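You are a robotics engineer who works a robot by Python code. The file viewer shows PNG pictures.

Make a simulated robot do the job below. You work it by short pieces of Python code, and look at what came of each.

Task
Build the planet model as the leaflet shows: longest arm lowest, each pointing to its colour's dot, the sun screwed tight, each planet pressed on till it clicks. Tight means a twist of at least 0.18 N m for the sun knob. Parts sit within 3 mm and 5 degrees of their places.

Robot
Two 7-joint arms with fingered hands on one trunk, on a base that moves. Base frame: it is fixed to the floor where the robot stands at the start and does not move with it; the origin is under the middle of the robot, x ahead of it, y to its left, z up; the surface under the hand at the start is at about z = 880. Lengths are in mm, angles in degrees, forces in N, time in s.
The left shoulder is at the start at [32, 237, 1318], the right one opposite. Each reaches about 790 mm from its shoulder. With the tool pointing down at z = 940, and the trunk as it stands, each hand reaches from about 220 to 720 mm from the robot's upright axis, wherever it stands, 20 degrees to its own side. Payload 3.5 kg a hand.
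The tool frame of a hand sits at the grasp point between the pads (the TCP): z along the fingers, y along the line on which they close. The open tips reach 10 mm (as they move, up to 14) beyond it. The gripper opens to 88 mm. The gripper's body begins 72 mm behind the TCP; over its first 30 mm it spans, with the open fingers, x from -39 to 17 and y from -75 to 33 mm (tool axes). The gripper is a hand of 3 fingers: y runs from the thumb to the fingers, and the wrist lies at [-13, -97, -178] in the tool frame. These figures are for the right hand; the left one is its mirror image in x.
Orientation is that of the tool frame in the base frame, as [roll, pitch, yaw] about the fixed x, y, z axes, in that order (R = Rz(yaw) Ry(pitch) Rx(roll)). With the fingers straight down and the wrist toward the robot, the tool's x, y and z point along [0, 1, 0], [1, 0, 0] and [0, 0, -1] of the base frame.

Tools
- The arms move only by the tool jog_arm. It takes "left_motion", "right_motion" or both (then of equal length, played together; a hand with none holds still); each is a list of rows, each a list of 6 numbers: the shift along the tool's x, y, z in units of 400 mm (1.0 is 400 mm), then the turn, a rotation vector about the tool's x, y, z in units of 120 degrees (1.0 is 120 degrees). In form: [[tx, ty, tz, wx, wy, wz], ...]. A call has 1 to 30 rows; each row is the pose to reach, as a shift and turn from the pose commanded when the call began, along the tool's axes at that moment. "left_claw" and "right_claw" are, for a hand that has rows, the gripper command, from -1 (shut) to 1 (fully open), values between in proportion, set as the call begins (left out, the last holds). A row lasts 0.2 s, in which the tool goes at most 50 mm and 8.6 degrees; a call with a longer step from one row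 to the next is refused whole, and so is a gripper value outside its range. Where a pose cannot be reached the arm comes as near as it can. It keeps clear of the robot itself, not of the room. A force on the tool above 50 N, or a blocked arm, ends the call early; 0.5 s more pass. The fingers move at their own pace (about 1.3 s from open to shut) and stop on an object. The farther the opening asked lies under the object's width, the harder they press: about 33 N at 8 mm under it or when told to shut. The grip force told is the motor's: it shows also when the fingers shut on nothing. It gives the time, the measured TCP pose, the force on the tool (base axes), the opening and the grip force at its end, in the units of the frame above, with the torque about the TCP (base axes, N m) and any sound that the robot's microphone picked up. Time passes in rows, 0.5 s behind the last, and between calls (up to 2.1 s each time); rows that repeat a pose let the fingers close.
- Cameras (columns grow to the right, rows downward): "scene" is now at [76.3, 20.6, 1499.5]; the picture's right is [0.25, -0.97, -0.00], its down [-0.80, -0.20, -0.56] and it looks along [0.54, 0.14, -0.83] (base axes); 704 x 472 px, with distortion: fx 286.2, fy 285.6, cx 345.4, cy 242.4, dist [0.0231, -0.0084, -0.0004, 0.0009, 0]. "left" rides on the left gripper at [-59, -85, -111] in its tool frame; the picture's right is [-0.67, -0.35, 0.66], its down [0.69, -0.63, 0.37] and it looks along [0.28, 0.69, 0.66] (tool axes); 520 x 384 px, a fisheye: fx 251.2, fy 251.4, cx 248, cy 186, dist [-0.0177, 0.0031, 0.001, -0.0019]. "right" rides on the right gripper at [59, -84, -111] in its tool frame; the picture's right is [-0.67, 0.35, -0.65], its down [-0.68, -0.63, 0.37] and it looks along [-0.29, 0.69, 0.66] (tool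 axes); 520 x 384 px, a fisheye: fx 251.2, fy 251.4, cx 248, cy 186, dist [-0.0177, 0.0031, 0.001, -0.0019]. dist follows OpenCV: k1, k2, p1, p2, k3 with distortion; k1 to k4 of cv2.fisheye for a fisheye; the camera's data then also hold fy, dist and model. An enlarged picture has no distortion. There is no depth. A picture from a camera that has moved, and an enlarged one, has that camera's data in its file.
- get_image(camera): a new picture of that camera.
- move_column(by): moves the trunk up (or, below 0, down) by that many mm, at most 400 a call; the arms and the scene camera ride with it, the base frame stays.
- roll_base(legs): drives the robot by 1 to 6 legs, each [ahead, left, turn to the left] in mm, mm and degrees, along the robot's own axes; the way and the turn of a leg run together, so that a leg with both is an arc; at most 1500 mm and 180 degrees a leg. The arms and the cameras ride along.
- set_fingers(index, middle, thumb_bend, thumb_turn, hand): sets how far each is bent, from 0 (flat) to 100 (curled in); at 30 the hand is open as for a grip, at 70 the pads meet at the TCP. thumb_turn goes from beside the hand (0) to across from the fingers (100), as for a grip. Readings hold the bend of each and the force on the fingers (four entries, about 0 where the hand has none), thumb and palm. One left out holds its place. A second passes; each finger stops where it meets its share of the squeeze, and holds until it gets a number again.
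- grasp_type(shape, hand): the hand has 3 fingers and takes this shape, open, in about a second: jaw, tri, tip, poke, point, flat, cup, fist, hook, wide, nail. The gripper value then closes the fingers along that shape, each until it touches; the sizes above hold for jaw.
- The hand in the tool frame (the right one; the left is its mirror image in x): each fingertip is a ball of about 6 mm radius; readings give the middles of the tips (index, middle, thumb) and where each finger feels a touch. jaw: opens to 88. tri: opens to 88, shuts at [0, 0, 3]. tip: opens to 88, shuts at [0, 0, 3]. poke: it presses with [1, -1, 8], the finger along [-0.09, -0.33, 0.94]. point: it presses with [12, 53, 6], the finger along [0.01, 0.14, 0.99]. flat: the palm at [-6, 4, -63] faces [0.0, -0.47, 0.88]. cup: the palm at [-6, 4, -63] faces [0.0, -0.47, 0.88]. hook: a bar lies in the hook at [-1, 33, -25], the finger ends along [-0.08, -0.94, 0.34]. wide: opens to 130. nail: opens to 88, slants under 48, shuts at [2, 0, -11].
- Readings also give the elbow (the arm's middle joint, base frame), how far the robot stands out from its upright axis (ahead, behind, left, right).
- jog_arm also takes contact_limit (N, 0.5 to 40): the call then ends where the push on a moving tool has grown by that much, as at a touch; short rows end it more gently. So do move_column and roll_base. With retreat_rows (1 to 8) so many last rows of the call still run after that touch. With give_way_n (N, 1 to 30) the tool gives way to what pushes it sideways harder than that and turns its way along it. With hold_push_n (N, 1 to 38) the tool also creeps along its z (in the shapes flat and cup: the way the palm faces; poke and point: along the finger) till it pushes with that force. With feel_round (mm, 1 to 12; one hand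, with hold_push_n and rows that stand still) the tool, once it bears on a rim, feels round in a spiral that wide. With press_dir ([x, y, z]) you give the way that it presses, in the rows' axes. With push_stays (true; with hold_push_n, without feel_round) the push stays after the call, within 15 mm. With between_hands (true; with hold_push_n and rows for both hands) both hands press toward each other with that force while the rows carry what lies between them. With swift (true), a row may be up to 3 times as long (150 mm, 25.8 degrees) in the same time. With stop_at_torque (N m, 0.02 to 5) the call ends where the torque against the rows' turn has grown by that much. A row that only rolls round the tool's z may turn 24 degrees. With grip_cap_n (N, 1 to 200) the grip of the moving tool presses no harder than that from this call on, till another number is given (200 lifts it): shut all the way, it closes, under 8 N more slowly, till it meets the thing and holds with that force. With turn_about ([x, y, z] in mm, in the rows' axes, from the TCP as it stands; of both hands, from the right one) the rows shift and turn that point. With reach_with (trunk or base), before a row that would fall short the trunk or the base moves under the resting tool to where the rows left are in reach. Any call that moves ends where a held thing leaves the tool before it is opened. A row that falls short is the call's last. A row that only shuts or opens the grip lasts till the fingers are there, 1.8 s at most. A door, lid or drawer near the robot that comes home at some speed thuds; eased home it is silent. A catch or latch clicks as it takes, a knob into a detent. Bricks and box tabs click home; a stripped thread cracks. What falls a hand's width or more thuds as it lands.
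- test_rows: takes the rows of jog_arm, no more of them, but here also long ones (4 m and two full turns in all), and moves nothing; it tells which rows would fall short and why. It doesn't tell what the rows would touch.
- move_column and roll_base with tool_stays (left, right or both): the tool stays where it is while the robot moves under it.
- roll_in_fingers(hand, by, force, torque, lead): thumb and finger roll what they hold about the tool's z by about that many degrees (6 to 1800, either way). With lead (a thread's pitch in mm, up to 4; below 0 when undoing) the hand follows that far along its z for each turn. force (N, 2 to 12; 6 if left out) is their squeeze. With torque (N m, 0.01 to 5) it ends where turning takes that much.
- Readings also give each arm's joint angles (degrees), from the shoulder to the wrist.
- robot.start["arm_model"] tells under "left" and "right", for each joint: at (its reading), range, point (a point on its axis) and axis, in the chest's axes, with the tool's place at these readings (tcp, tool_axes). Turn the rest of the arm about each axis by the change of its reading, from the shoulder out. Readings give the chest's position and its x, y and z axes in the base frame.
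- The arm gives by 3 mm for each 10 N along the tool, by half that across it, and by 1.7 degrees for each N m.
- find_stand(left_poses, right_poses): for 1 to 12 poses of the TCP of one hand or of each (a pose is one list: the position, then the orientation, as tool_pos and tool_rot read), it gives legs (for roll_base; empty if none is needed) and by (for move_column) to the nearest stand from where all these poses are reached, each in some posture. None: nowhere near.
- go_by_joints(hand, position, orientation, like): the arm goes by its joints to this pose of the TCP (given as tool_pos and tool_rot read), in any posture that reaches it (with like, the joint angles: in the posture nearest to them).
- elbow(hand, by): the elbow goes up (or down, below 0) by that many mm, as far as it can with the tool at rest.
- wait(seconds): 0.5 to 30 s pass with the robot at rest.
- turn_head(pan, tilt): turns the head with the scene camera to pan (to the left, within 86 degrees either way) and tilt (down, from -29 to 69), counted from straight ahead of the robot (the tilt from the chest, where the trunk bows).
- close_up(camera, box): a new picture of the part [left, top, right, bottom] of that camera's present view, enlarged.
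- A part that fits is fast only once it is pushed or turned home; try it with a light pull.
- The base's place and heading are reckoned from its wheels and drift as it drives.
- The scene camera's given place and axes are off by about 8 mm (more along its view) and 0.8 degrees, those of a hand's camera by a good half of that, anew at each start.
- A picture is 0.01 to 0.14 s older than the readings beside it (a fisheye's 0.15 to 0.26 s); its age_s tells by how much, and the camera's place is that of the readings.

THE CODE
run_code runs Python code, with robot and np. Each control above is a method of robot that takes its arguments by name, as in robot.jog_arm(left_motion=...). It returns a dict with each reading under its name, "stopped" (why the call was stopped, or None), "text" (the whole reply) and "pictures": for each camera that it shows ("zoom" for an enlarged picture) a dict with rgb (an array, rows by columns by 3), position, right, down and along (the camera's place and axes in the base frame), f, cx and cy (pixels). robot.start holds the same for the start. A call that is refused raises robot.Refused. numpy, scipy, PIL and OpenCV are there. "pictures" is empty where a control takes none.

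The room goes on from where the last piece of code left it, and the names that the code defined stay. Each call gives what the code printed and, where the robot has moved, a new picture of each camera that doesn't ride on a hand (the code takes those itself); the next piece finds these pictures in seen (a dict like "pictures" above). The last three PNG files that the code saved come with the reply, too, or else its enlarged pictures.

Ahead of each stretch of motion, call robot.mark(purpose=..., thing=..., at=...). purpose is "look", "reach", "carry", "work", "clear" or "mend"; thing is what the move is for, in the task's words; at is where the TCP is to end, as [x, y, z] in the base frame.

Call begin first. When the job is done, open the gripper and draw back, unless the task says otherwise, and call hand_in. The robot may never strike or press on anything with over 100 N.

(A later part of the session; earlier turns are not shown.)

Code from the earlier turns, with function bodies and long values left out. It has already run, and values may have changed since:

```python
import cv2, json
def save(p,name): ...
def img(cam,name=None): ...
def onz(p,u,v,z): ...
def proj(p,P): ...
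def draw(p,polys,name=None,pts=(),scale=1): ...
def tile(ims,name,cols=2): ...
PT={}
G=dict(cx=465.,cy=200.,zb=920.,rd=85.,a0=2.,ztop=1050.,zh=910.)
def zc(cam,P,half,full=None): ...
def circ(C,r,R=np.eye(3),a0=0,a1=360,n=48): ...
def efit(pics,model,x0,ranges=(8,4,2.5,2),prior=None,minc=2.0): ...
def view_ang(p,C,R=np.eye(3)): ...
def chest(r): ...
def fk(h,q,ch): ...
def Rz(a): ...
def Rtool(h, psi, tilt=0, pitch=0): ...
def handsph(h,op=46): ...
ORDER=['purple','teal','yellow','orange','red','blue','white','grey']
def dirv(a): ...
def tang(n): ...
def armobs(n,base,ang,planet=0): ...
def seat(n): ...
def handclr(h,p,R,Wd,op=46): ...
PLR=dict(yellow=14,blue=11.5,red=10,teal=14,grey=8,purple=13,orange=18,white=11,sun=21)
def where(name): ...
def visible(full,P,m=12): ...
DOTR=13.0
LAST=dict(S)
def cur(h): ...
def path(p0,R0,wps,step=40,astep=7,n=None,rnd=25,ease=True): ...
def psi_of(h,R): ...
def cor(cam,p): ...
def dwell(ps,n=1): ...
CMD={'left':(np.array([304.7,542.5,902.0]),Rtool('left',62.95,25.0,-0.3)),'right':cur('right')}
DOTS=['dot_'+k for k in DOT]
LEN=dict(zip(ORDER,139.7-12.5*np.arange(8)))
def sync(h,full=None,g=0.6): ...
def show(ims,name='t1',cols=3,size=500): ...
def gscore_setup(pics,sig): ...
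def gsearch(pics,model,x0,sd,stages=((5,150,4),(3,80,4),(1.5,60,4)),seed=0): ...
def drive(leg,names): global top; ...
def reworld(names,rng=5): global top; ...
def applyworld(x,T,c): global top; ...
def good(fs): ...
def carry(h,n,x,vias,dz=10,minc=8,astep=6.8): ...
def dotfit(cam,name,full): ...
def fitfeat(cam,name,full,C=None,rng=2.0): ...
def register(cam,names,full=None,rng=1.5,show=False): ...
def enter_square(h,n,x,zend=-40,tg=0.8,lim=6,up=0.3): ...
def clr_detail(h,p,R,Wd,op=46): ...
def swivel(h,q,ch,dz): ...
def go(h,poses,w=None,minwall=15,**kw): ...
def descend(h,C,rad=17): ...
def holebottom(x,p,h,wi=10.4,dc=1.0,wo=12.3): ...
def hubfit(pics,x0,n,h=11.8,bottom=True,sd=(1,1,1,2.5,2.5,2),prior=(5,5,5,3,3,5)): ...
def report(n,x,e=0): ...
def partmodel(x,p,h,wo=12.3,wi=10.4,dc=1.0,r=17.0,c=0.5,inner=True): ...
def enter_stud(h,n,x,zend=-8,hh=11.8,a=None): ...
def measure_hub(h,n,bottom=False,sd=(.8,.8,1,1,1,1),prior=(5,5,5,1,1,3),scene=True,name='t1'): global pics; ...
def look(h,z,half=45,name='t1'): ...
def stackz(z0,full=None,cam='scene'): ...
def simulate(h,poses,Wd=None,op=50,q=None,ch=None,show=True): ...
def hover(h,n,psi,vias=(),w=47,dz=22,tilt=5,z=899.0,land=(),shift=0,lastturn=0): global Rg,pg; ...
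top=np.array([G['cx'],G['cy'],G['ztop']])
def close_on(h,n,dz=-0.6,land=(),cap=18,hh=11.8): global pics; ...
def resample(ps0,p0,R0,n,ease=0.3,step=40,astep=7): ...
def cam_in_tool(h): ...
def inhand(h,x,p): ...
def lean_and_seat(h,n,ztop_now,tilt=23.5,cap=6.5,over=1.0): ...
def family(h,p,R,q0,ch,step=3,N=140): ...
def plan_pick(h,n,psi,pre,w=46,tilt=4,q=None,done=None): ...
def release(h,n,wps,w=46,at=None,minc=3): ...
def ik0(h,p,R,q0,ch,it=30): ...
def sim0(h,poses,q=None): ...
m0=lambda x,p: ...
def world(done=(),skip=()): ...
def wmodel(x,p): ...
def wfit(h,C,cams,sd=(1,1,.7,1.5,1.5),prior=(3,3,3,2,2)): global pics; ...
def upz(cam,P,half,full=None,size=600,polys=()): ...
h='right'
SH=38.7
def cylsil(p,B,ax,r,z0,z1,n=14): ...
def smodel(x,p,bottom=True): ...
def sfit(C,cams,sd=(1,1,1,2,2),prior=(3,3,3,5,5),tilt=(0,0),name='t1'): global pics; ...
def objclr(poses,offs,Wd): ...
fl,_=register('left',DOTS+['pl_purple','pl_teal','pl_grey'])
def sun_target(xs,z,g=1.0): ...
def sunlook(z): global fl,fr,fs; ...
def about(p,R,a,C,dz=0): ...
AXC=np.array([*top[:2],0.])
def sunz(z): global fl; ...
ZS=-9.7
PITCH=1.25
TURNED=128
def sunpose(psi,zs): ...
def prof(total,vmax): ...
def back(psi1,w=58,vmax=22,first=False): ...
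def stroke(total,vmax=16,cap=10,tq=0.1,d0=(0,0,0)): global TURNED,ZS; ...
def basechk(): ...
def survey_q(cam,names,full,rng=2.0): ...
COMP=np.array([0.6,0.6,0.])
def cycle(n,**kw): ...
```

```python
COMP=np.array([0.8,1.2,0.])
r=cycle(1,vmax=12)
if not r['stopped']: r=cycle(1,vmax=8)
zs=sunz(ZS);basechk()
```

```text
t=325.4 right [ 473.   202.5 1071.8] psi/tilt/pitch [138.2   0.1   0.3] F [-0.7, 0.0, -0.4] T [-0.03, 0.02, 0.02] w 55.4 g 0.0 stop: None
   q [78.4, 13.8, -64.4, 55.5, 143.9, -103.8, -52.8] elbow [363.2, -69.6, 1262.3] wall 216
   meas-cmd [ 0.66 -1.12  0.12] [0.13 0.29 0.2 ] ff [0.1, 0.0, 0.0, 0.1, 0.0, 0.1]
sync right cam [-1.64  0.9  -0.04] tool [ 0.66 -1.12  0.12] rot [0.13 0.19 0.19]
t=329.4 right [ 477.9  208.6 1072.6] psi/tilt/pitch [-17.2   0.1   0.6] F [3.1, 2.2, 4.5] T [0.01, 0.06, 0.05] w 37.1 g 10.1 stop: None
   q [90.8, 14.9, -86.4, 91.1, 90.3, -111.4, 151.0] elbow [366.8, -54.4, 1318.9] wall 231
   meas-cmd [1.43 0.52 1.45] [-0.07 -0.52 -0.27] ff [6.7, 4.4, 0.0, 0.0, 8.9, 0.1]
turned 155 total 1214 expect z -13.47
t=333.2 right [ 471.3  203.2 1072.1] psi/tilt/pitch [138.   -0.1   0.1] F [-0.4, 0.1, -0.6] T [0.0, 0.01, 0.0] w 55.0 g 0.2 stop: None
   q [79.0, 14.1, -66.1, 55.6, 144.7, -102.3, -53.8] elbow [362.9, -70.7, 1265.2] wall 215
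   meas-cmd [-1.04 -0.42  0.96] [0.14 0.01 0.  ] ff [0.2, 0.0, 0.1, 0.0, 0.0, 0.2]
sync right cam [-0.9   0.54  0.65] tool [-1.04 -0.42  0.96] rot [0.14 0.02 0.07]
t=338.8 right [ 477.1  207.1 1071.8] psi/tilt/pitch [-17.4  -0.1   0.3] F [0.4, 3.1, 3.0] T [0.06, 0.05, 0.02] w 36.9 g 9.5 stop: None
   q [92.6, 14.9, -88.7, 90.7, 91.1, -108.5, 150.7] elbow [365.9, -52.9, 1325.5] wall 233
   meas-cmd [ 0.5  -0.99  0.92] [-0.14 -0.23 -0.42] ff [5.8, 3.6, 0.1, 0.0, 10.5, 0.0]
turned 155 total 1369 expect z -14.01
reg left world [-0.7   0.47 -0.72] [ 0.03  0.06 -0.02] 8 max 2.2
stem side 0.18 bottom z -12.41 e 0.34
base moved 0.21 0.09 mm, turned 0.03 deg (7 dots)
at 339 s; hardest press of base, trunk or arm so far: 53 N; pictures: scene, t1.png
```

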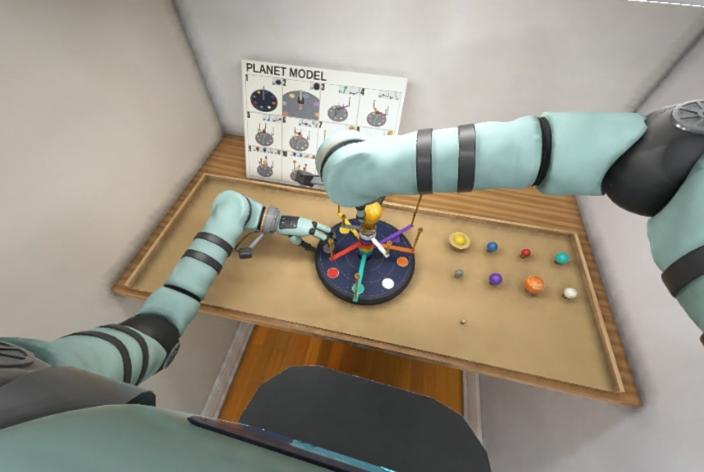

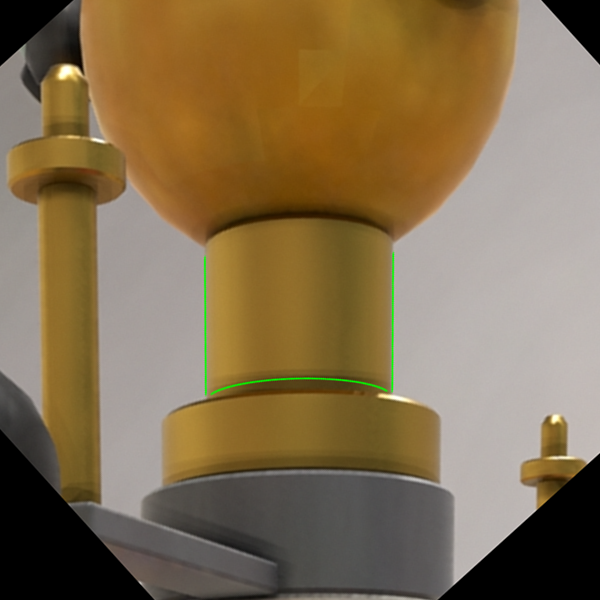

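```python
r=back(130,w=56);sync('right',None,0.35)
r=stroke(140,vmax=5,cap=12,tq=0.1);print(r['text'][-400:])
basechk();tile([upz('left',top+[0,0,-2],32,None,600)[0]],'t1',1)
```

```text
t=342.5 right [ 474.2  203.6 1069.9] psi/tilt/pitch [129.9  -0.1  -0.2] F [0.1, -0.6, 0.0] T [0.01, 0.01, -0.03] w 55.3 g 0.1 stop: None
   q [78.3, 17.0, -67.9, 60.2, 141.2, -93.7, -49.8] elbow [361.2, -86.9, 1267.4] wall 199
   meas-cmd [ 2.01 -0.3  -0.7 ] [-0.09 -0.21 -0.1 ] ff [0.0, 0.0, 0.0, 0.0, 0.0, 0.0]
sync right cam [ 2.11 -0.21 -1.26] tool [ 2.01 -0.3  -0.7 ] rot [-0.11 -0.19 -0.02]
t=347.1 right [ 472.2  206.1 1069.3] psi/tilt/pitch [62.3 -0.3 -0.3] F [-1.3, 1.5, 0.1] T [-0.09, 0.04, 0.05] w 37.3 g 11.7 stop: stopped in row 16 (right hand): the torque grew by the amount asked; the commanded pose is now the measured one
   q [83.6, 32.6, -83.6, 96.8, 83.7, -51.4, 40.0] elbow [363.3, -156.2, 1310.0] wall 129
   meas-cmd [0. 0. 0.] [0. 0. 0.] ff [7.6, 4.3, 0.0, 0.0, 11.0, 0.0]
turned 68 total 1437 expect z -14.24
ading: [29.8, 135.1, 0.1]
stands out: [481.0, 255.0, 405.0, 354.0]
chest position: [8.6, 138.3, 1309.7]
chest axes: [[0.9999, -0.0003, -0.0163], [0.0003, 1.0, -0.0008], [0.0163, 0.0008, 0.9999]]
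head pan, tilt: [14.2, 54.9]
hardest press of base, trunk or arm so far: 53 N
stops so far: 1
stopped in row 16 (right hand): the torque grew by the amount asked; the commanded pose is now the measured one
base moved 0.17 0.31 mm, turned 0.04 deg (7 dots)
at 347 s; hardest press of base, trunk or arm so far: 53 N; pictures: scene, t1.png
```

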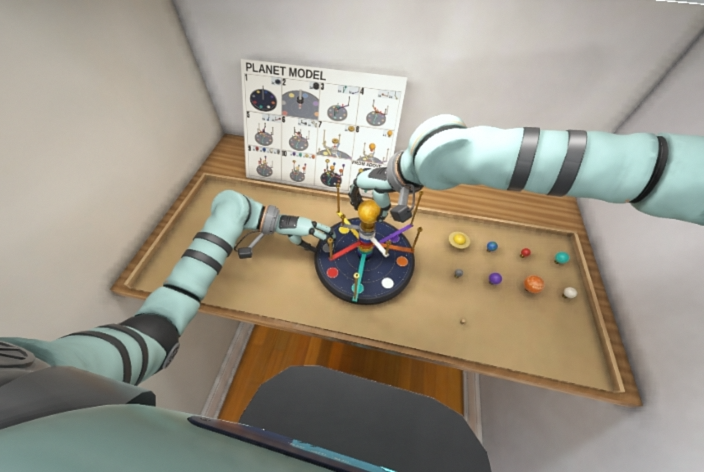

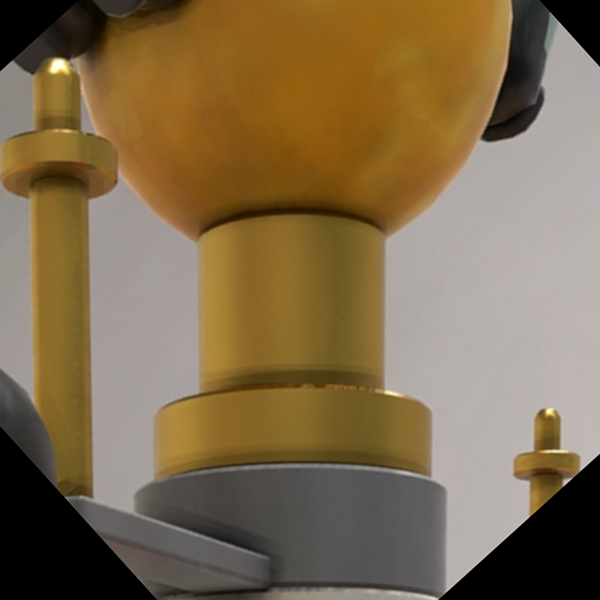

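```python
def tighten(d,cap=20,tq=0.3,step=1.5):
    p0,R0=CMD[h];nn=int(round(d/step));ps=[(p0,R0)]+[about(p0,R0,-d*k/nn,AXC,-PITCH*d*k/nn/360) for k in range(1,nn+1)]
    r=go(h,dwell(ps,2),w=0,grip_cap_n=cap,stop_at_torque=tq);print([l for l in r['text'].split('\n') if 'mean' in l or 'sound' in l or 'heard' in l],r['right_fingertips']);return r
i0=zc('scene',top+[0,0,SH-14],30)['rgb']
r=tighten(9)
i1=zc('scene',top+[0,0,SH-14],30)['rgb'];basechk();show([i0,i1],'t1',2,600)
```

```text
t=349.1 right [ 472.3  206.6 1069.8] psi/tilt/pitch [53.3 -0.4 -0.4] F [-1.7, 1.4, 1.1] T [-0.03, 0.05, 0.19] w 34.8 g 19.8 stop: None
   q [84.2, 32.1, -84.1, 99.1, 76.7, -56.1, 56.9] elbow [363.2, -153.9, 1310.4] wall 132
   meas-cmd [-0.12  0.19  0.53] [-0.14 -0.02 -0.  ] ff [12.1, 7.2, 0.0, 0.1, 17.2, 0.0]
['left_mean force: [-0.14, -0.18, -0.14]', 'right_mean force: [-0.82, 1.25, 1.0]'] [[5.1, 22.9, 2.6], [-9.2, 24.3, 2.7], [-1.5, -24.9, 2.4]]
base moved 0.14 0.30 mm, turned 0.04 deg (7 dots)
at 349 s; hardest press of base, trunk or arm so far: 53 N; pictures: scene, t1.png
```

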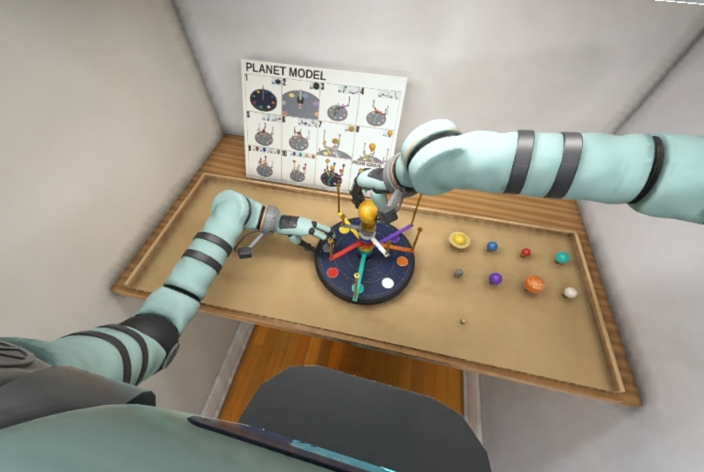

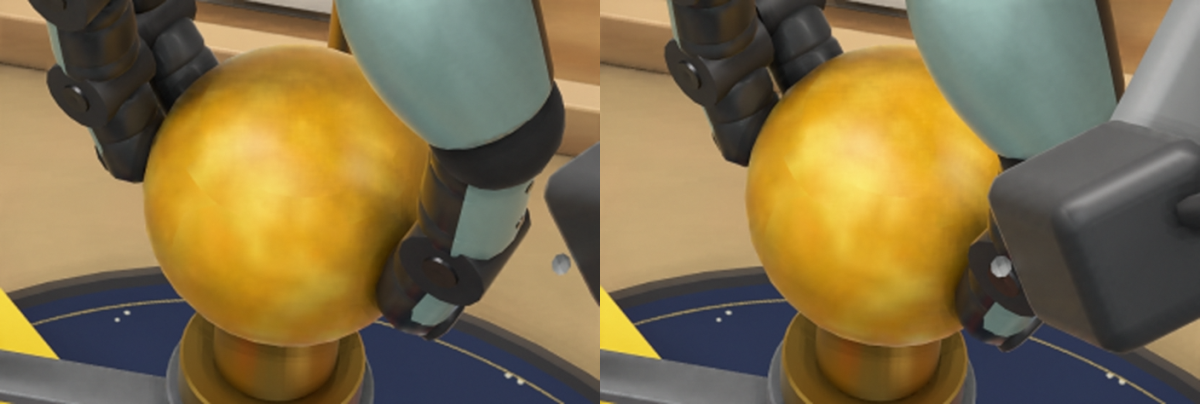

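```python
r=tighten(9,cap=22,tq=0.16)
i2=zc('scene',top+[0,0,SH-14],30)['rgb'];basechk();show([i1,i2],'t1',2,600);print(r['text'][-300:])
```

```text
t=351.5 right [ 472.5  207.9 1070.8] psi/tilt/pitch [44.8 -0.4 -0.1] F [0.8, -0.2, 1.6] T [-0.01, 0.06, 0.28] w 33.8 g 21.9 stop: None
   q [84.5, 31.1, -84.3, 100.8, 72.0, -62.2, 71.7] elbow [366.2, -147.5, 1311.5] wall 138
   meas-cmd [-0.19  1.22  1.56] [ 0.07 -0.21  0.5 ] ff [13.1, 7.6, 0.0, 0.0, 19.4, 0.1]
['left_mean force: [-0.29, -0.17, -0.17]', 'right_mean force: [-0.14, 0.6, 1.54]'] [[5.5, 22.6, 3.1], [-9.2, 24.3, 2.7], [-1.5, -24.9, 2.4]]
base moved 0.14 0.32 mm, turned 0.03 deg (7 dots)
robot x, y, heading: [29.8, 135.1, 0.1]
stands out: [491.0, 255.0, 406.0, 341.0]
chest position: [8.6, 138.7, 1309.7]
chest axes: [[0.9999, -0.0003, -0.0163], [0.0002, 1.0, -0.001], [0.0163, 0.001, 0.9999]]
head pan, tilt: [14.2, 54.9]
hardest press of base, trunk or arm so far: 53 N
stops so far: 1
at 352 s; hardest press of base, trunk or arm so far: 53 N; pictures: scene, t1.png
```

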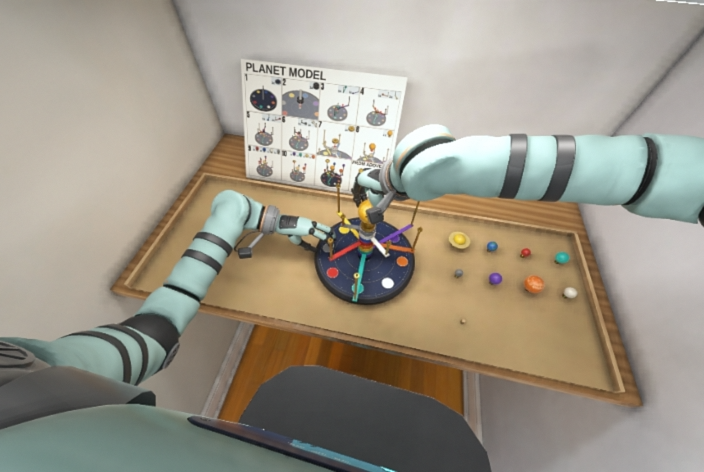

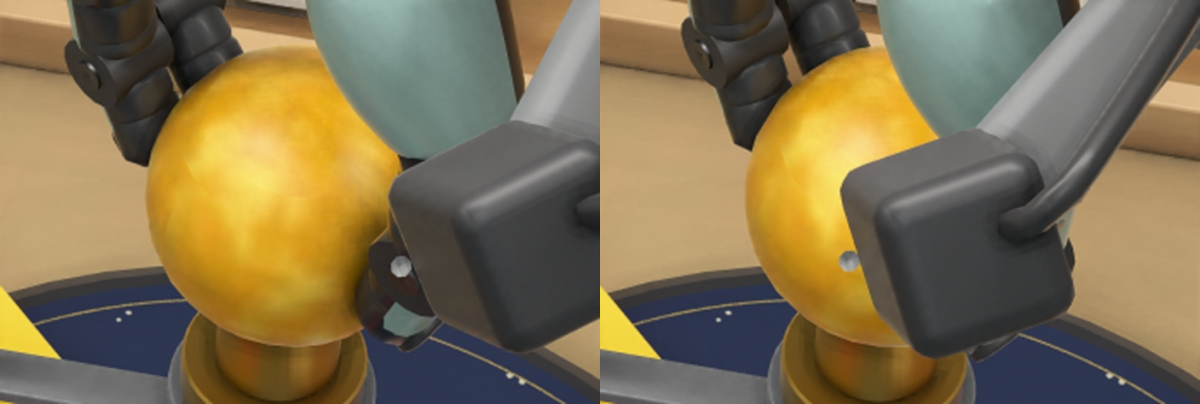

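```python
SUN=top+[0,0,SH-14.2]
p0,R0=CMD[h]
release(h,'sun',[(p0+[0,0,42],R0),(p0+[12,-70,52],Rz(-18)@R0)],w=52,minc=2)
ch=chest(LAST);qn=np.array(LAST['right_joint angles'],float)
for dz in (-150,-200,-230): swivel(h,qn,ch,dz)
fs,_=register('scene',DOTS);fl,_=register('left',DOTS+['pl_purple','pl_teal','pl_grey']);save(fl,'t2.png');img('right','t3')
```

```text
sim right 7 rows err 0.3 margin 34 elbowwall 93 clr 2 q [ 90.  42. -84. 110.  77. -73.  92.] elbow [ 352. -193. 1357.]
[ 2.  2.  6. 16. 20. 35. 48.] [140. 140. 139. 132. 115. 102.  93.] [44. 44. 43. 41. 38. 35. 34.]
test: every row is in reach
right fingertips at the last pose, as now bent (base frame): [[503.0, 151.0, 1118.0], [511.0, 138.0, 1118.0], [462.0, 124.0, 1119.0]]
t=354.4 right [ 484.6  135.9 1121.1] psi/tilt/pitch [26.1 -0.1  0.1] F [-0.7, -0.7, -0.1] T [-0.01, 0.0, 0.0] w 52.4 g 0.1 stop: None
   q [89.4, 42.8, -83.7, 111.3, 76.9, -74.2, 92.6] elbow [349.5, -195.5, 1358.5] wall 91
   meas-cmd [-0.09 -0.78 -0.14] [ 0.36 -0.27 -0.2 ] ff [0.1, 0.0, 0.0, 0.1, 0.0, 0.0]
swivel -150 q [  60.   30.  -49.  110.   76. -107.   84.] elbow [ 331. -181. 1204.] wall 106 margin 34
swivel -200 q [  52.   20.  -38.  110.   73. -119.   79.] elbow [ 311. -150. 1153.] wall 138 margin 34
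swivel -230 q [  47.   13.  -31.  110.   70. -126.   75.] elbow [ 293. -119. 1123.] wall 169 margin 34
reg scene world [-0.09 -0.16  0.02] [-0.01  0.03  0.01] 7 max 0.3
reg left world [-0.72 -0.34 -0.4 ] [-0.01  0.08 -0.01] 8 max 2.0
at 354 s; hardest press of base, trunk or arm so far: 53 N; pictures: scene, t2.png, t3.png
```

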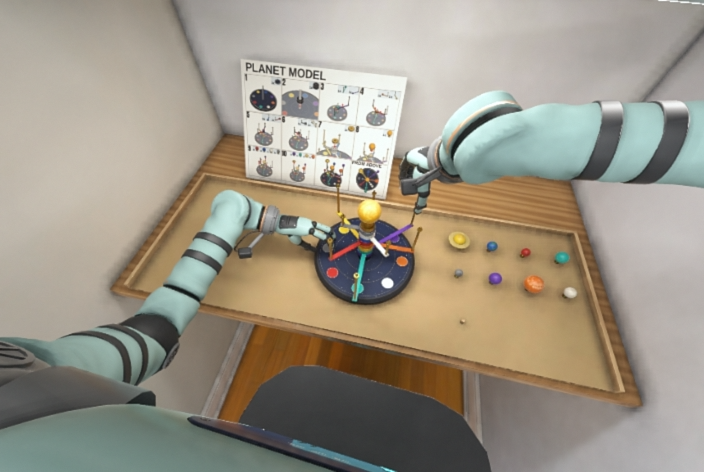

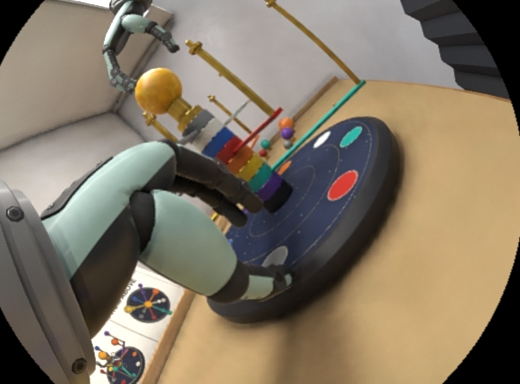

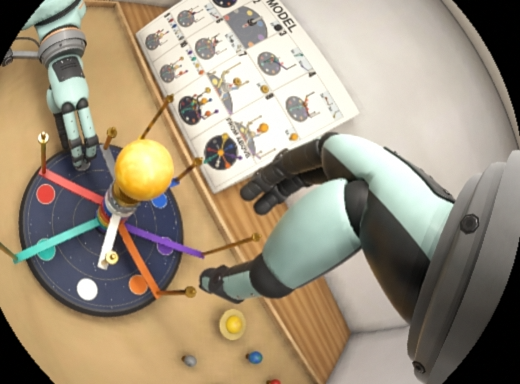

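```python
fr,_=register('right',DOTS+['pl_grey','pl_blue']);sync('right',fr,0.5)
UP=np.array([0,0,1.]);PD=dict(rc=5.0,tc=3.0,rp=2.0,hp=8.0,rr=2.5)
def elev(p,C): d=p['position']-C;return np.degrees(np.arcsin(d[2]/np.linalg.norm(d)))
def pinmodel(x,p,D=PD,pin=True):
    C=np.array(x[:3]);va=view_ang(p,C);el=elev(p,C);I=np.eye(3);t=abs(np.tan(np.radians(el)));L=[]
    if el>0:
        L+=[circ(C-UP*(D['tc']-0.15),D['rc']-0.1,I,va-85,va+85,24)]
        if pin: L+=[circ(C-UP*0.15,D['rc']-0.1,I,va+95,va+150,8),circ(C-UP*0.15,D['rc']-0.1,I,va+210,va+265,8)]
        z0=-D['tc']-4.6*t-0.5
        if el<65: L+=cylsil(p,C,UP,D['rr'],z0-9,z0,12)
    else:
        L+=[circ(C-UP*0.15,D['rc']-0.1,I,va-85,va+85,24),circ(C-UP*(D['tc']-0.15),D['rc']-0.1,I,va+95,va+145,8),circ(C-UP*(D['tc']-0.15),D['rc']-0.1,I,va+215,va+265,8)]
        L+=cylsil(p,C,UP,D['rr'],-13,-3.5,12)
    if abs(el)<60: L+=cylsil(p,C,UP,D['rc'],-D['tc']+0.4,-0.4,4)
    if pin and abs(el)<65: L+=cylsil(p,C,UP,D['rp'],0.5 if el>0 else 5*t+0.5,D['hp']-2,8)
    return L
PIN={n:np.array([*(top[:2]+LEN[n]*dirv(tang(n))[:2]),1041.]) for n in ORDER}
ims=[];PP={}
for n in ORDER:
    PP[n]={}
    for c,f in (('left',fl),('scene',fs),('right',fr)):
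        if visible(cor(c,f),PIN[n]):
            p=zc(c,PIN[n],15,f);PP[n][c]=p;im=draw(p,pinmodel(PIN[n],p));s=min(im.shape[:2]);im=im[(im.shape[0]-s)//2:,(im.shape[1]-s)//2:][:s,:s];ims.append(cv2.resize(im,(260,260),interpolation=cv2.INTER_AREA))
        else: ims.append(np.zeros((260,260,3),np.uint8))
tile(ims,'t1',6)
```

```text
reg right world [-0.78  0.8  -0.22] [-0.12 -0.01  0.2 ] 8 max 0.9
sync right cam [-1.48  0.12 -0.19] tool [-0.09 -0.78 -0.14] rot [ 0.38 -0.2  -0.21]
at 354 s; hardest press of base, trunk or arm so far: 53 N; pictures: t1.png
```

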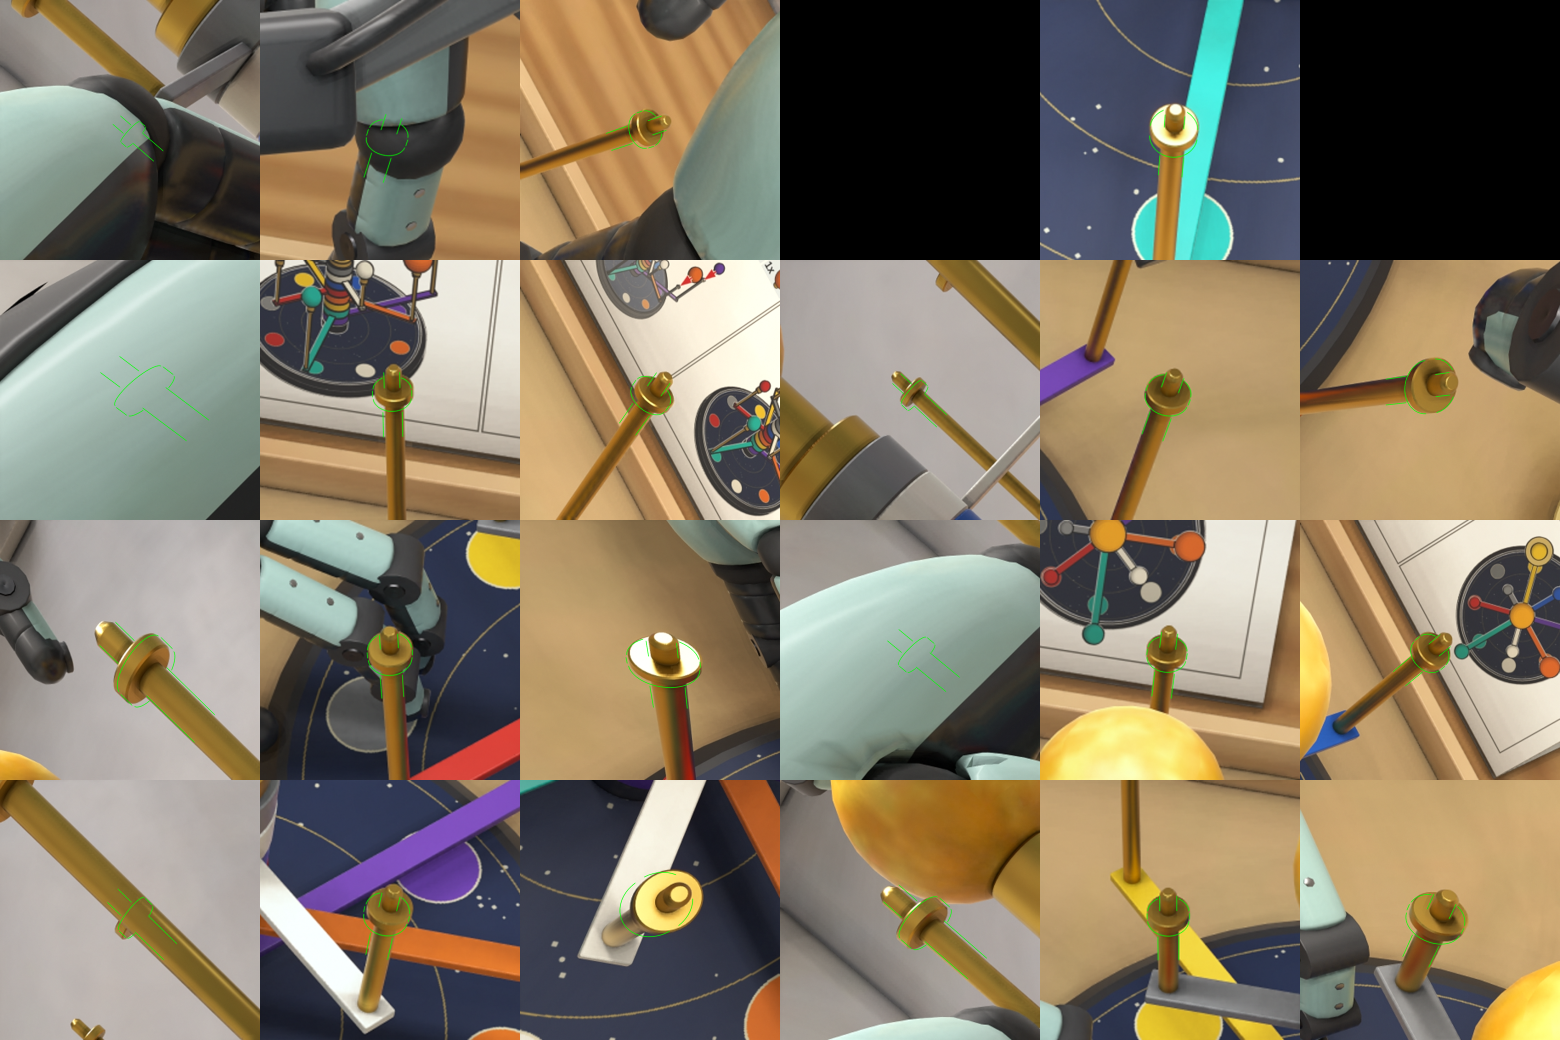

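```python
use=dict(purple=['right'],teal=['scene'],yellow=['scene','right'],orange=['left','scene','right'],red=['left','scene','right'],blue=['scene','right'],white=['scene','right'],grey=['left','scene','right'])
PIN0={n:v.copy() for n,v in PIN.items()};ims=[]
for n in ['grey','red','orange','yellow','blue','white','purple','teal']:
    pp=[PP[n][c] for c in use[n]];x0=PIN0[n]+[0,0,0.5]
    x,s=gsearch(pp,pinmodel,x0,[0.6,0.6,0.5 if len(pp)>1 else 0.02],stages=((3,80,4),(1.5,60,4)));x2,e=efit(pp,pinmodel,x,ranges=(3,2),prior=[2,2,1 if len(pp)>1 else 0.02])
    d=x2-top;print(n,x-PIN0[n],x2-PIN0[n],'e %.2f'%e,'r %.1f (%.1f) dang %.2f'%(np.hypot(*d[:2]),LEN[n],(np.degrees(np.arctan2(d[1],d[0]))-tang(n)+180)%360-180));PIN[n]=(x+x2)/2
    for p in pp:
        im=draw(p,pinmodel(PIN[n],p));uv=proj(p,PIN[n])[0].astype(int);ims.append(cv2.resize(im[max(0,uv[1]-130):uv[1]+130,max(0,uv[0]-130):uv[0]+130],(260,260)))
tile(ims,'t1',6)
PL={n:PT['pl_'+n].copy() for n in ORDER};print({n:(PL[n].round(1),PLR[n],round(PL[n][2]-PLR[n]-889.9,1)) for n in ORDER})
tile([upz('scene',PL[n]-[0,0,6],32,fs,390)[0] for n in ORDER],'t2',4)
tile([upz('left',PL[n]-[0,0,6],32,fl,390)[0] for n in ['purple','teal','red','grey']]+[upz('right',PL[n]-[0,0,6],32,fr,390)[0] for n in ['yellow','grey','blue']],'t3',4)
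```

```text
grey [0.44 0.03 0.46] [0.43 0.04 0.45] e 0.32 r 52.2 (52.2) dang -0.47
red [ 0.27 -0.13  0.78] [ 0.26 -0.15  0.75] e 0.27 r 89.4 (89.7) dang -0.04
orange [-0.33  0.28  0.97] [-0.44  0.28  0.95] e 0.39 r 101.9 (102.2) dang -0.24
yellow [ 0.39 -0.42  0.93] [ 0.38 -0.41  0.86] e 0.27 r 114.7 (114.7) dang -0.28
blue [0.33 0.3  0.74] [0.09 0.23 0.76] e 0.23 r 77.3 (77.2) dang 0.17
white [ 1.22 -0.36  0.53] [ 1.23 -0.4   0.36] e 0.26 r 64.2 (64.7) dang 1.05
purple [0.72 0.12 0.5 ] [0.76 0.17 0.49] e 0.43 r 140.1 (139.7) dang 0.26
teal [0.8  0.06 0.51] [0.73 0.06 0.51] e 0.22 r 126.5 (127.2) dang -0.02
{'purple': (array([486.5, -92.9, 910.9]), 13.4, np.float64(7.6)), 'teal': (array([ 582.7, -245.1,  911.1]), 13.5, np.float64(7.7)), 'yellow': (array([575. , -11.9, 914.8]), 14, np.float64(10.9)), 'orange': (array([ 489.8, -170.9,  916.3]), 18.95, np.float64(7.4)), 'red': (array([ 579.6, -167.1,  907.6]), 9.85, np.float64(7.9)), 'blue': (array([576.3, -89.2, 909.8]), 11.9, np.float64(8.0)), 'white': (array([ 492.7, -248.7,  909.2]), 11.5, np.float64(7.8)), 'grey': (array([483.2, -14.9, 906.6]), 8.9, np.float64(7.8))}
at 354 s; hardest press of base, trunk or arm so far: 53 N; pictures: t1.png, t2.png, t3.png
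```

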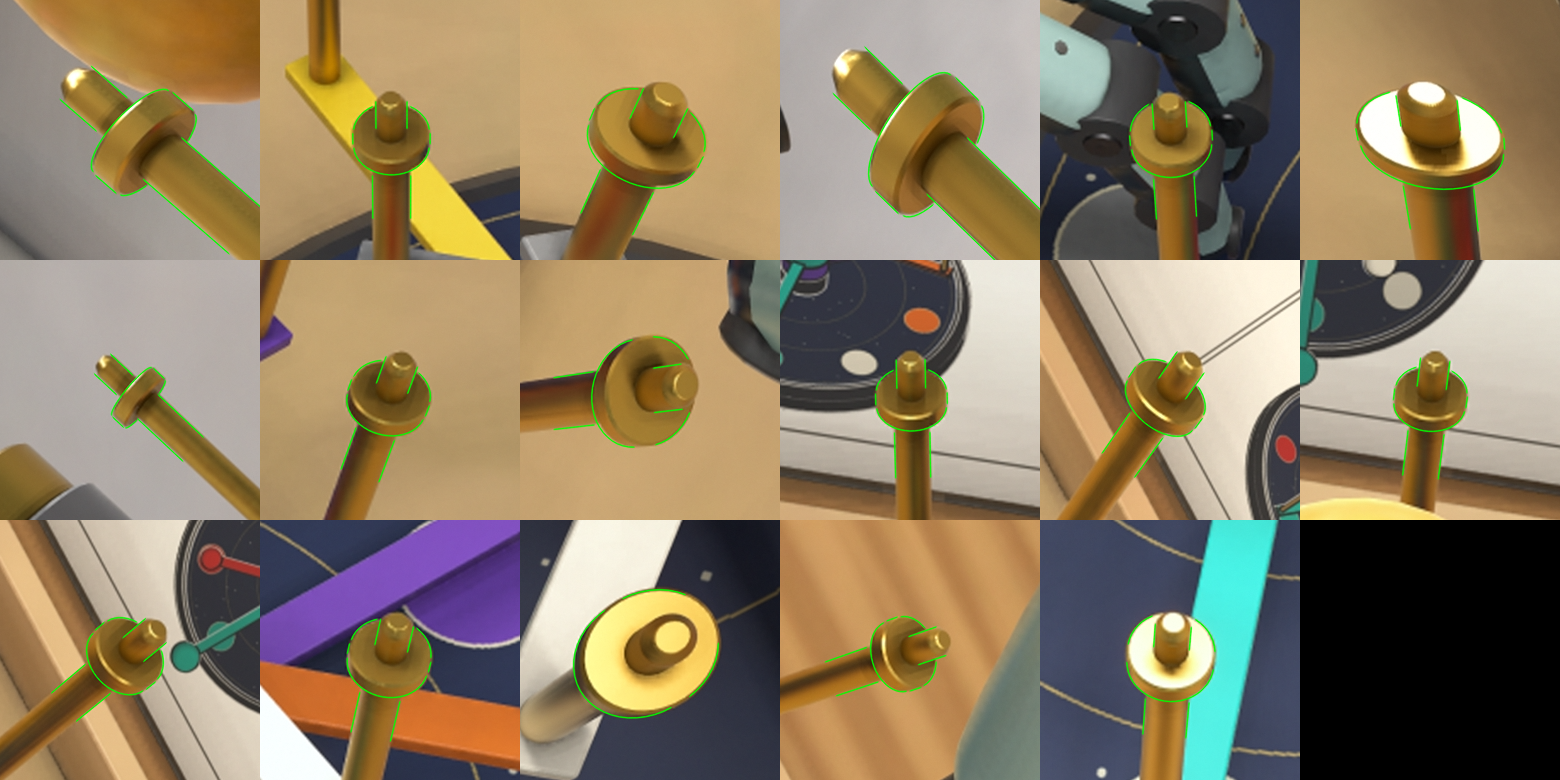

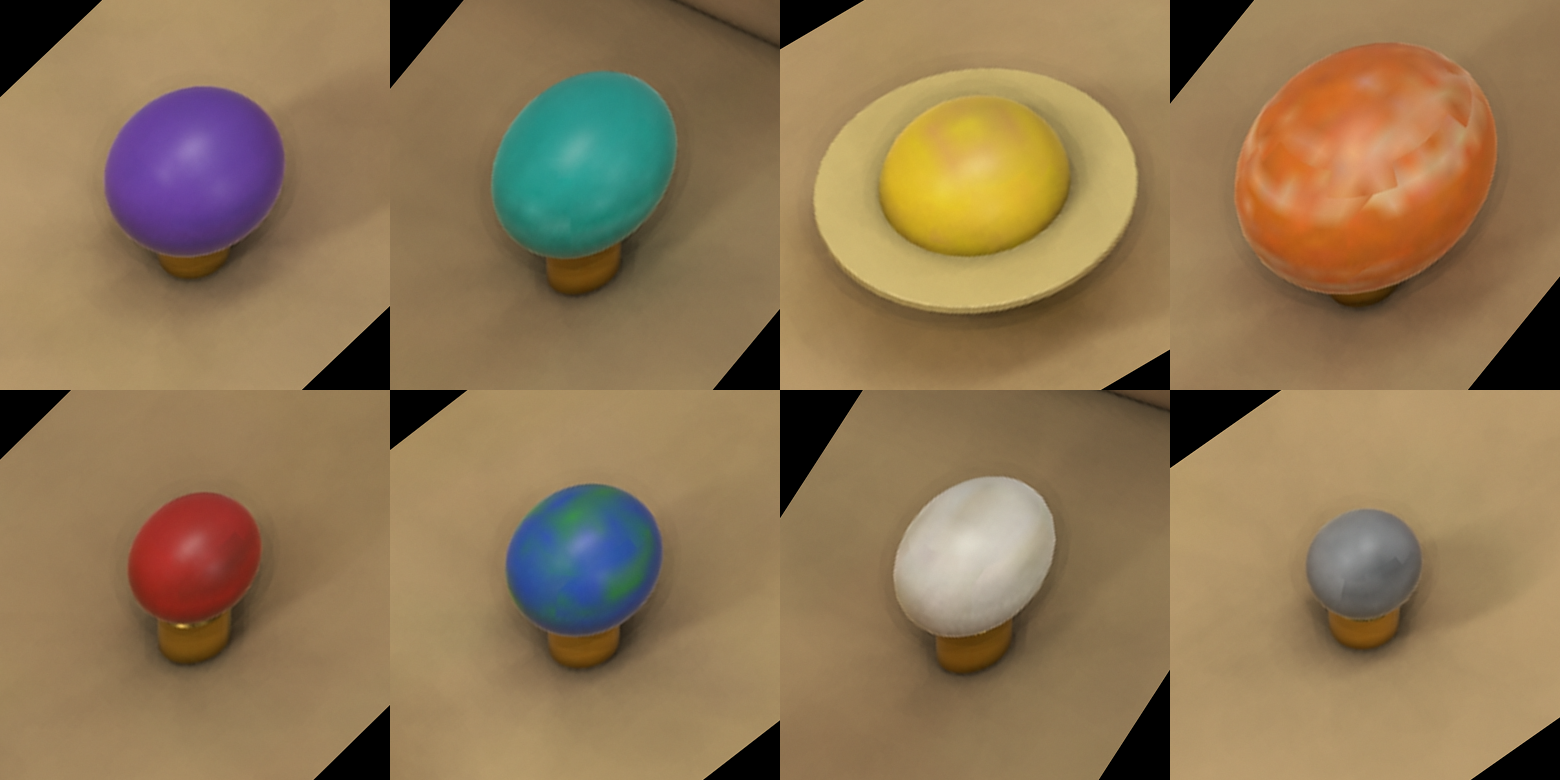

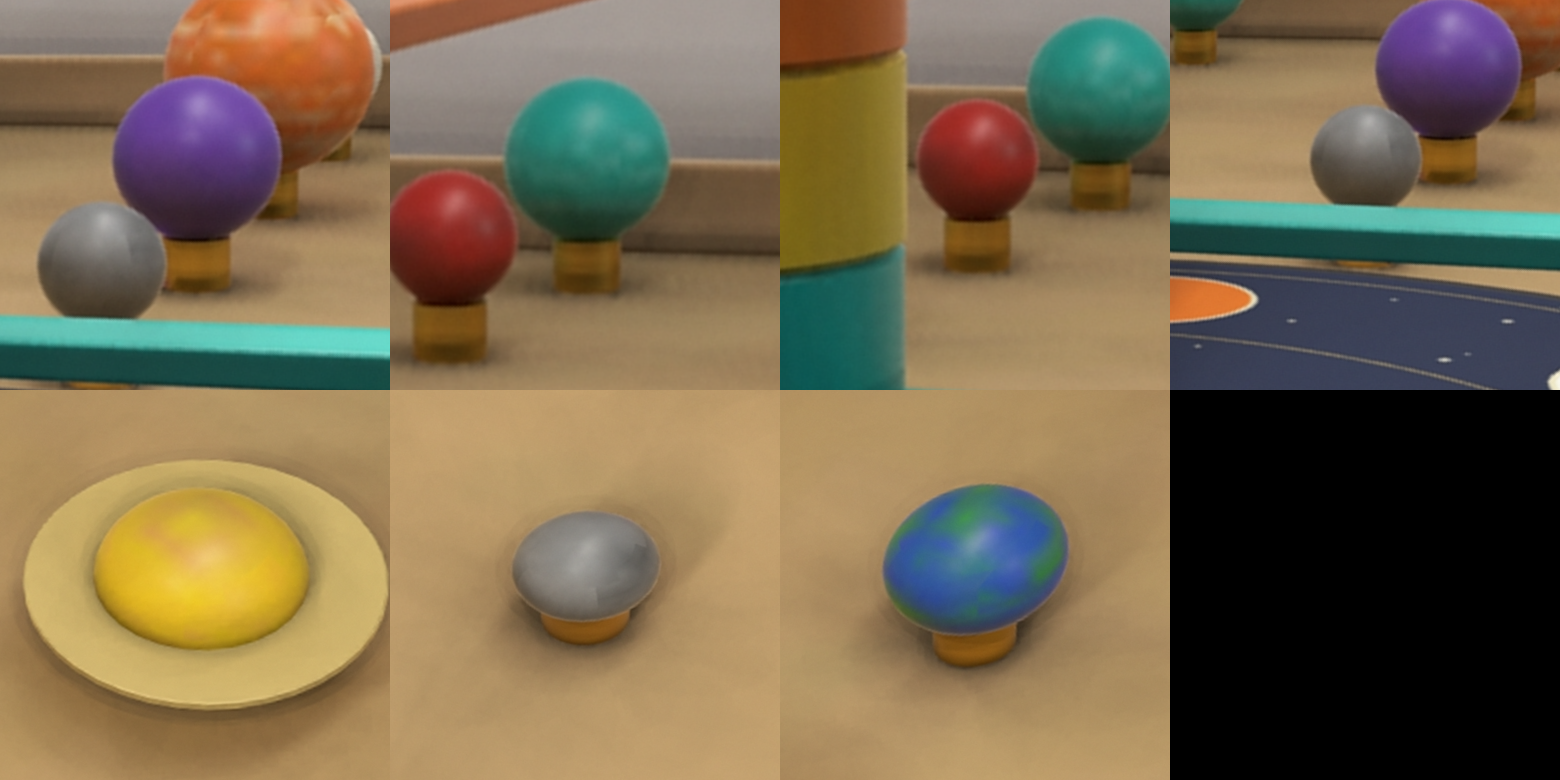

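```python
for n in ORDER:
    if n in ('purple','teal'): PIN[n][2]=1041.7
PON=[];STEM=7.8
PLR['yellow']=15.5
def WP(skip=(),on=None):
    on=PON if on is None else on;L=[]
    for n in ORDER:
        L+=armobs(n,seat(n),tang(n))+[[*(PIN[n]+[0,0,5]),3.5]]
        if n in skip: continue
        C=PIN[n]+[0,0,STEM+PLR[n]] if n in on else PL[n]
        L.append([*C,PLR[n]])
        if n=='yellow': L+=[[*(C+22*dirv(a)),3.5] for a in range(0,360,20)]
    L+=[[*SUN,23]]+[[*top[:2],z,17] for z in range(930,1045,12)]
    pl_,Rl_=cur('left');s=handsph('left',38);L+=[[*(pl_+Rl_@v[:3]),v[3]] for v in s]
    return np.array(L,float)
def occl(h,p,R,q,cam,T,op=24):
    """least gap between the sight line cam->T and the arm and hand"""
    s=handsph(h,op);S=np.hstack([p+s[:,:3]@R.T,s[:,3:]]);P=fk(h,q,chest(LAST))[2]
    S=np.vstack([S,[[*(P[3]+t*(P[5]-P[3])),52] for t in np.linspace(0,1,10)]])
    d=T-cam;L=np.linalg.norm(d);d/=L;t=np.clip((S[:,:3]-cam)@d,0,L)
    return (np.linalg.norm(S[:,:3]-cam-t[:,None]*d,axis=1)-S[:,3]).min()
qs=swivel(h,qn,ch,-230);p0,R0=CMD[h];camS=np.array(fs['position'])
on=[]
for n in ['red','blue','white','grey','purple','teal','yellow','orange']:
    out=[]
    for psi in (-45,-30,-15,0,15,30):
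        Rg=Rtool(h,psi);ps=path(p0,R0,[(PL[n]+[0,0,100],Rg),(PL[n]+[0,0,3],Rg)])
        q,o=simulate(h,ps,None,q=qs,show=False);out.append('%d: w%.0f m%.0f'%(psi,o[:,2].min(),o[:,1].min()))
    print(n,'pick',out);out=[]
    for psi in (-30,-15,0,15,30,60,75,90,105):
        Rg=Rtool(h,psi);pp=PIN[n]+[0,0,STEM+PLR[n]+3];ps=path(p0,R0,[(pp+[0,0,55],Rg),(pp+[0,0,12],Rg)])
        q,o=simulate(h,ps,None,q=qs,show=False);c=handclr(h,pp,Rg,WP([n],on),2*PLR[n]+10 if n!='yellow' else 58)
        out.append('%d: m%.0f e%.0f c%.0f v%.0f'%(psi,o[:,1].min(),o[:,0].max(),c,occl(h,*ps[-1],q,camS,PIN[n]+[0,0,10],2*PLR[n]-6)))
    print('   place',out);on.append(n)
```

```text
swivel -230 q [  47.   13.  -31.  110.   70. -126.   75.] elbow [ 293. -119. 1123.] wall 169 margin 34
red pick ['-45: w76 m34', '-30: w57 m34', '-15: w44 m34', '0: w35 m34', '15: w32 m34', '30: w32 m34']
   place ['-30: m0 e86 c13 v-47', '-15: m0 e15 c13 v-50', '0: m7 e0 c13 v-33', '15: m15 e0 c13 v-18', '30: m20 e0 c13 v-5', '60: m24 e0 c13 v-9', '75: m24 e0 c13 v4', '90: m23 e0 c13 v7', '105: m22 e0 c13 v8']
blue pick ['-45: w117 m35', '-30: w94 m35', '-15: w77 m35', '0: w65 m35', '15: w58 m35', '30: w56 m35']
   place ['-30: m12 e0 c16 v-19', '-15: m17 e0 c16 v-9', '0: m22 e0 c15 v-3', '15: m26 e0 c15 v-3', '30: m28 e0 c15 v0', '60: m28 e0 c15 v7', '75: m27 e0 c15 v10', '90: m25 e0 c15 v12', '105: m23 e0 c16 v9']
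white pick ['-45: w18 m25', '-30: w5 m24', '-15: w-3 m25', '0: w-6 m25', '15: w-7 m26', '30: w-7 m27']
   place ['-30: m0 e22 c14 v-45', '-15: m0 e0 c14 v-36', '0: m0 e0 c14 v-11', '15: m21 e0 c9 v-3', '30: m27 e0 c6 v-10', '60: m32 e0 c5 v7', '75: m34 e0 c4 v9', '90: m35 e0 c8 v9', '105: m35 e0 c14 v6']
grey pick ['-45: w140 m16', '-30: w106 m27', '-15: w85 m29', '0: w74 m28', '15: w65 m29', '30: w61 m30']
   place ['-30: m1 e0 c4 v-39', '-15: m8 e0 c11 v-31', '0: m14 e0 c11 v-16', '15: m19 e0 c11 v-5', '30: m23 e0 c11 v-3', '60: m25 e0 c1 v-0', '75: m24 e0 c-4 v5', '90: m23 e0 c-6 v7', '105: m21 e0 c-5 v6']
purple pick ['-45: w86 m20', '-30: w62 m27', '-15: w49 m26', '0: w40 m26', '15: w32 m27', '30: w29 m28']
   place ['-30: m21 e0 c17 v-5', '-15: m29 e0 c17 v-2', '0: m33 e0 c17 v-3', '15: m36 e0 c17 v1', '30: m36 e0 c17 v4', '60: m36 e0 c17 v11', '75: m36 e0 c17 v14', '90: m35 e0 c17 v12', '105: m32 e0 c17 v8']
teal pick ['-45: w41 m32', '-30: w27 m32', '-15: w18 m32', '0: w14 m33', '15: w14 m33', '30: w16 m33']
   place ['-30: m0 e0 c17 v-5', '-15: m0 e0 c17 v-22', '0: m0 e0 c17 v-40', '15: m2 e0 c17 v-27', '30: m13 e0 c17 v-6', '60: m21 e0 c17 v6', '75: m24 e0 c17 v8', '90: m28 e0 c17 v11', '105: m31 e0 c17 v9']
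yellow pick ['-45: w162 m32', '-30: w139 m35', '-15: w118 m35', '0: w103 m36', '15: w93 m36', '30: w89 m36']
   place ['-30: m3 e0 c27 v-20', '-15: m8 e0 c27 v-13', '0: m13 e0 c27 v-2', '15: m16 e0 c27 v-3', '30: m18 e0 c27 v-1', '60: m19 e0 c27 v8', '75: m18 e0 c26 v12', '90: m15 e0 c24 v15', '105: m10 e12 c27 v16']
orange pick ['-45: w45 m26', '-30: w31 m25', '-15: w20 m25', '0: w12 m25', '15: w8 m26', '30: w7 m28']
   place ['-30: m0 e0 c25 v-37', '-15: m0 e0 c25 v-9', '0: m12 e0 c25 v-4', '15: m29 e0 c25 v2', '30: m31 e0 c25 v-6', '60: m35 e0 c25 v16', '75: m35 e0 c25 v20', '90: m35 e0 c25 v16', '105: m35 e0 c24 v12']
at 354 s; hardest press of base, trunk or arm so far: 53 N; pictures: none, as the robot has not moved
```

```python
PSI=dict(red=(0,80),blue=(10,75),white=(-10,110),grey=(15,20),purple=(5,70),teal=(-10,80),yellow=(15,70),orange=(0,70))
SEQ=['red','blue','white','grey','purple','teal','yellow','orange']
ZFLY=1135
def wp_place(n,a,b,pg,pe):
    mid=np.array([0.5*(pg[0]+pe[0]),min(20,0.6*pg[1]+0.4*pe[1]),1085.]);Ra,Rb=Rtool(h,a),Rtool(h,b)
    u=(mid-pe)[:2];L=np.linalg.norm(u);u/=L
    return [(pg+[0,0,75],Ra),(mid,Rtool(h,a+(b-a)*0.45)),(np.array([*(pe[:2]+u*min(L*0.5,25)),ZFLY]),Rtool(h,a+(b-a)*0.95)),(pe,Rb)]
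for dz in (-260,-290):
    q=swivel(h,qn,ch,dz);q0_=q;pp,RR=p0,R0;on=[]
    for n in SEQ:
        a,b=PSI[n];pg=PL[n]+[0,0,3];Ra=Rtool(h,a);pe=PIN[n]+[0,0,STEM+PLR[n]+3+14];psi0=psi_of(h,RR)[0]
        ps=path(pp,RR,[(np.array([*pp[:2],ZFLY]),RR),(np.array([0.5*(pg[0]+pp[0]),min(20,0.6*pg[1]+0.4*pp[1]),1090.]),Rtool(h,(a+psi0)/2)),(pg+[0,0,75],Ra),(pg,Ra)],astep=12,rnd=35)
        q,o=simulate(h,ps,WP([n],on),op=2*PLR[n]+12,q=q,show=False)
        ps2=path(pg,Ra,wp_place(n,a,b,pg,pe),astep=12,rnd=35);q,o2=simulate(h,ps2,WP([n],on),op=2*PLR[n],q=q,show=False)
        hc=objclr(ps2,np.array([[0,0,3,PLR[n]],[0,0,PLR[n]+5,6]]),WP([n],on))
        print(n,len(ps),'m %.0f w %.0f c %.0f'%(o[:,1].min(),o[:,2].min(),o[2:,3].min()),'|',len(ps2),'m %.0f w %.0f c %.0f held %.0f e %.1f'%(o2[:,1].min(),o2[:,2].min(),o2[:,3].min(),hc[:-2].min(),o2[:,0].max()),fk(h,q,ch)[2][3].round())
        on.append(n);pp,RR=ps2[-1];pp=pp-[0,0,14]
```

```text
swivel -260 q [  41.    1.  -22.  109.   63. -134.   66.] elbow [ 265.  -69. 1095.] wall 221 margin 24
red 15 m 24 w 80 c 31 | 20 m 19 w 80 c 18 held 30 e 0.0 [ 267.  -36. 1105.]
blue 19 m 19 w 104 c 21 | 15 m 23 w 107 c 21 held 42 e 0.3 [ 316.  -44. 1163.]
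white 21 m 23 w 53 c 39 | 18 m 27 w 36 c 19 held 43 e 0.0 [ 293. -106. 1123.]
grey 15 m 29 w 84 c 30 | 15 m 12 w 121 c 17 held 16 e 0.0 [ 273.  -15. 1118.]
purple 18 m 14 w 61 c 24 | 13 m 31 w 61 c 23 held 44 e 0.0 [ 321. -118. 1162.]
teal 18 m 37 w 33 c 41 | 21 m 17 w 27 c 23 held 41 e 0.0 [ 261. -116. 1090.]
yellow 17 m 22 w 74 c 34 | 16 m 17 w 116 c 10 held 12 e 0.3 [ 324.    2. 1204.]
orange 21 m 17 w 29 c 20 | 14 m 27 w 26 c 31 held 43 e 0.0 [ 280. -166. 1118.]
swivel -290 q [  37.  -12.  -13.  109.   51. -137.   53.] elbow [ 234.  -12. 1085.] wall 279 margin 11
red 15 m 12 w 104 c 31 | 20 m 15 w 104 c 18 held 30 e 0.0 [ 255.  -22. 1098.]
blue 19 m 16 w 119 c 21 | 15 m 21 w 119 c 21 held 42 e 0.0 [ 313.  -38. 1160.]
white 21 m 21 w 66 c 39 | 18 m 27 w 50 c 19 held 43 e 0.0 [ 289.  -98. 1118.]
grey 15 m 29 w 98 c 30 | 15 m 11 w 134 c 17 held 16 e 0.0 [ 269.  -12. 1116.]
purple 18 m 14 w 65 c 24 | 13 m 31 w 65 c 23 held 44 e 0.0 [ 320. -116. 1160.]
teal 18 m 36 w 36 c 41 | 21 m 17 w 31 c 23 held 41 e 0.0 [ 259. -113. 1088.]
yellow 17 m 22 w 78 c 34 | 16 m 17 w 120 c 10 held 12 e 0.3 [ 323.    3. 1203.]
orange 21 m 17 w 32 c 20 | 14 m 27 w 29 c 31 held 43 e 0.0 [ 279. -163. 1116.]
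at 354 s; hardest press of base, trunk or arm so far: 53 N; pictures: none, as the robot has not moved
```

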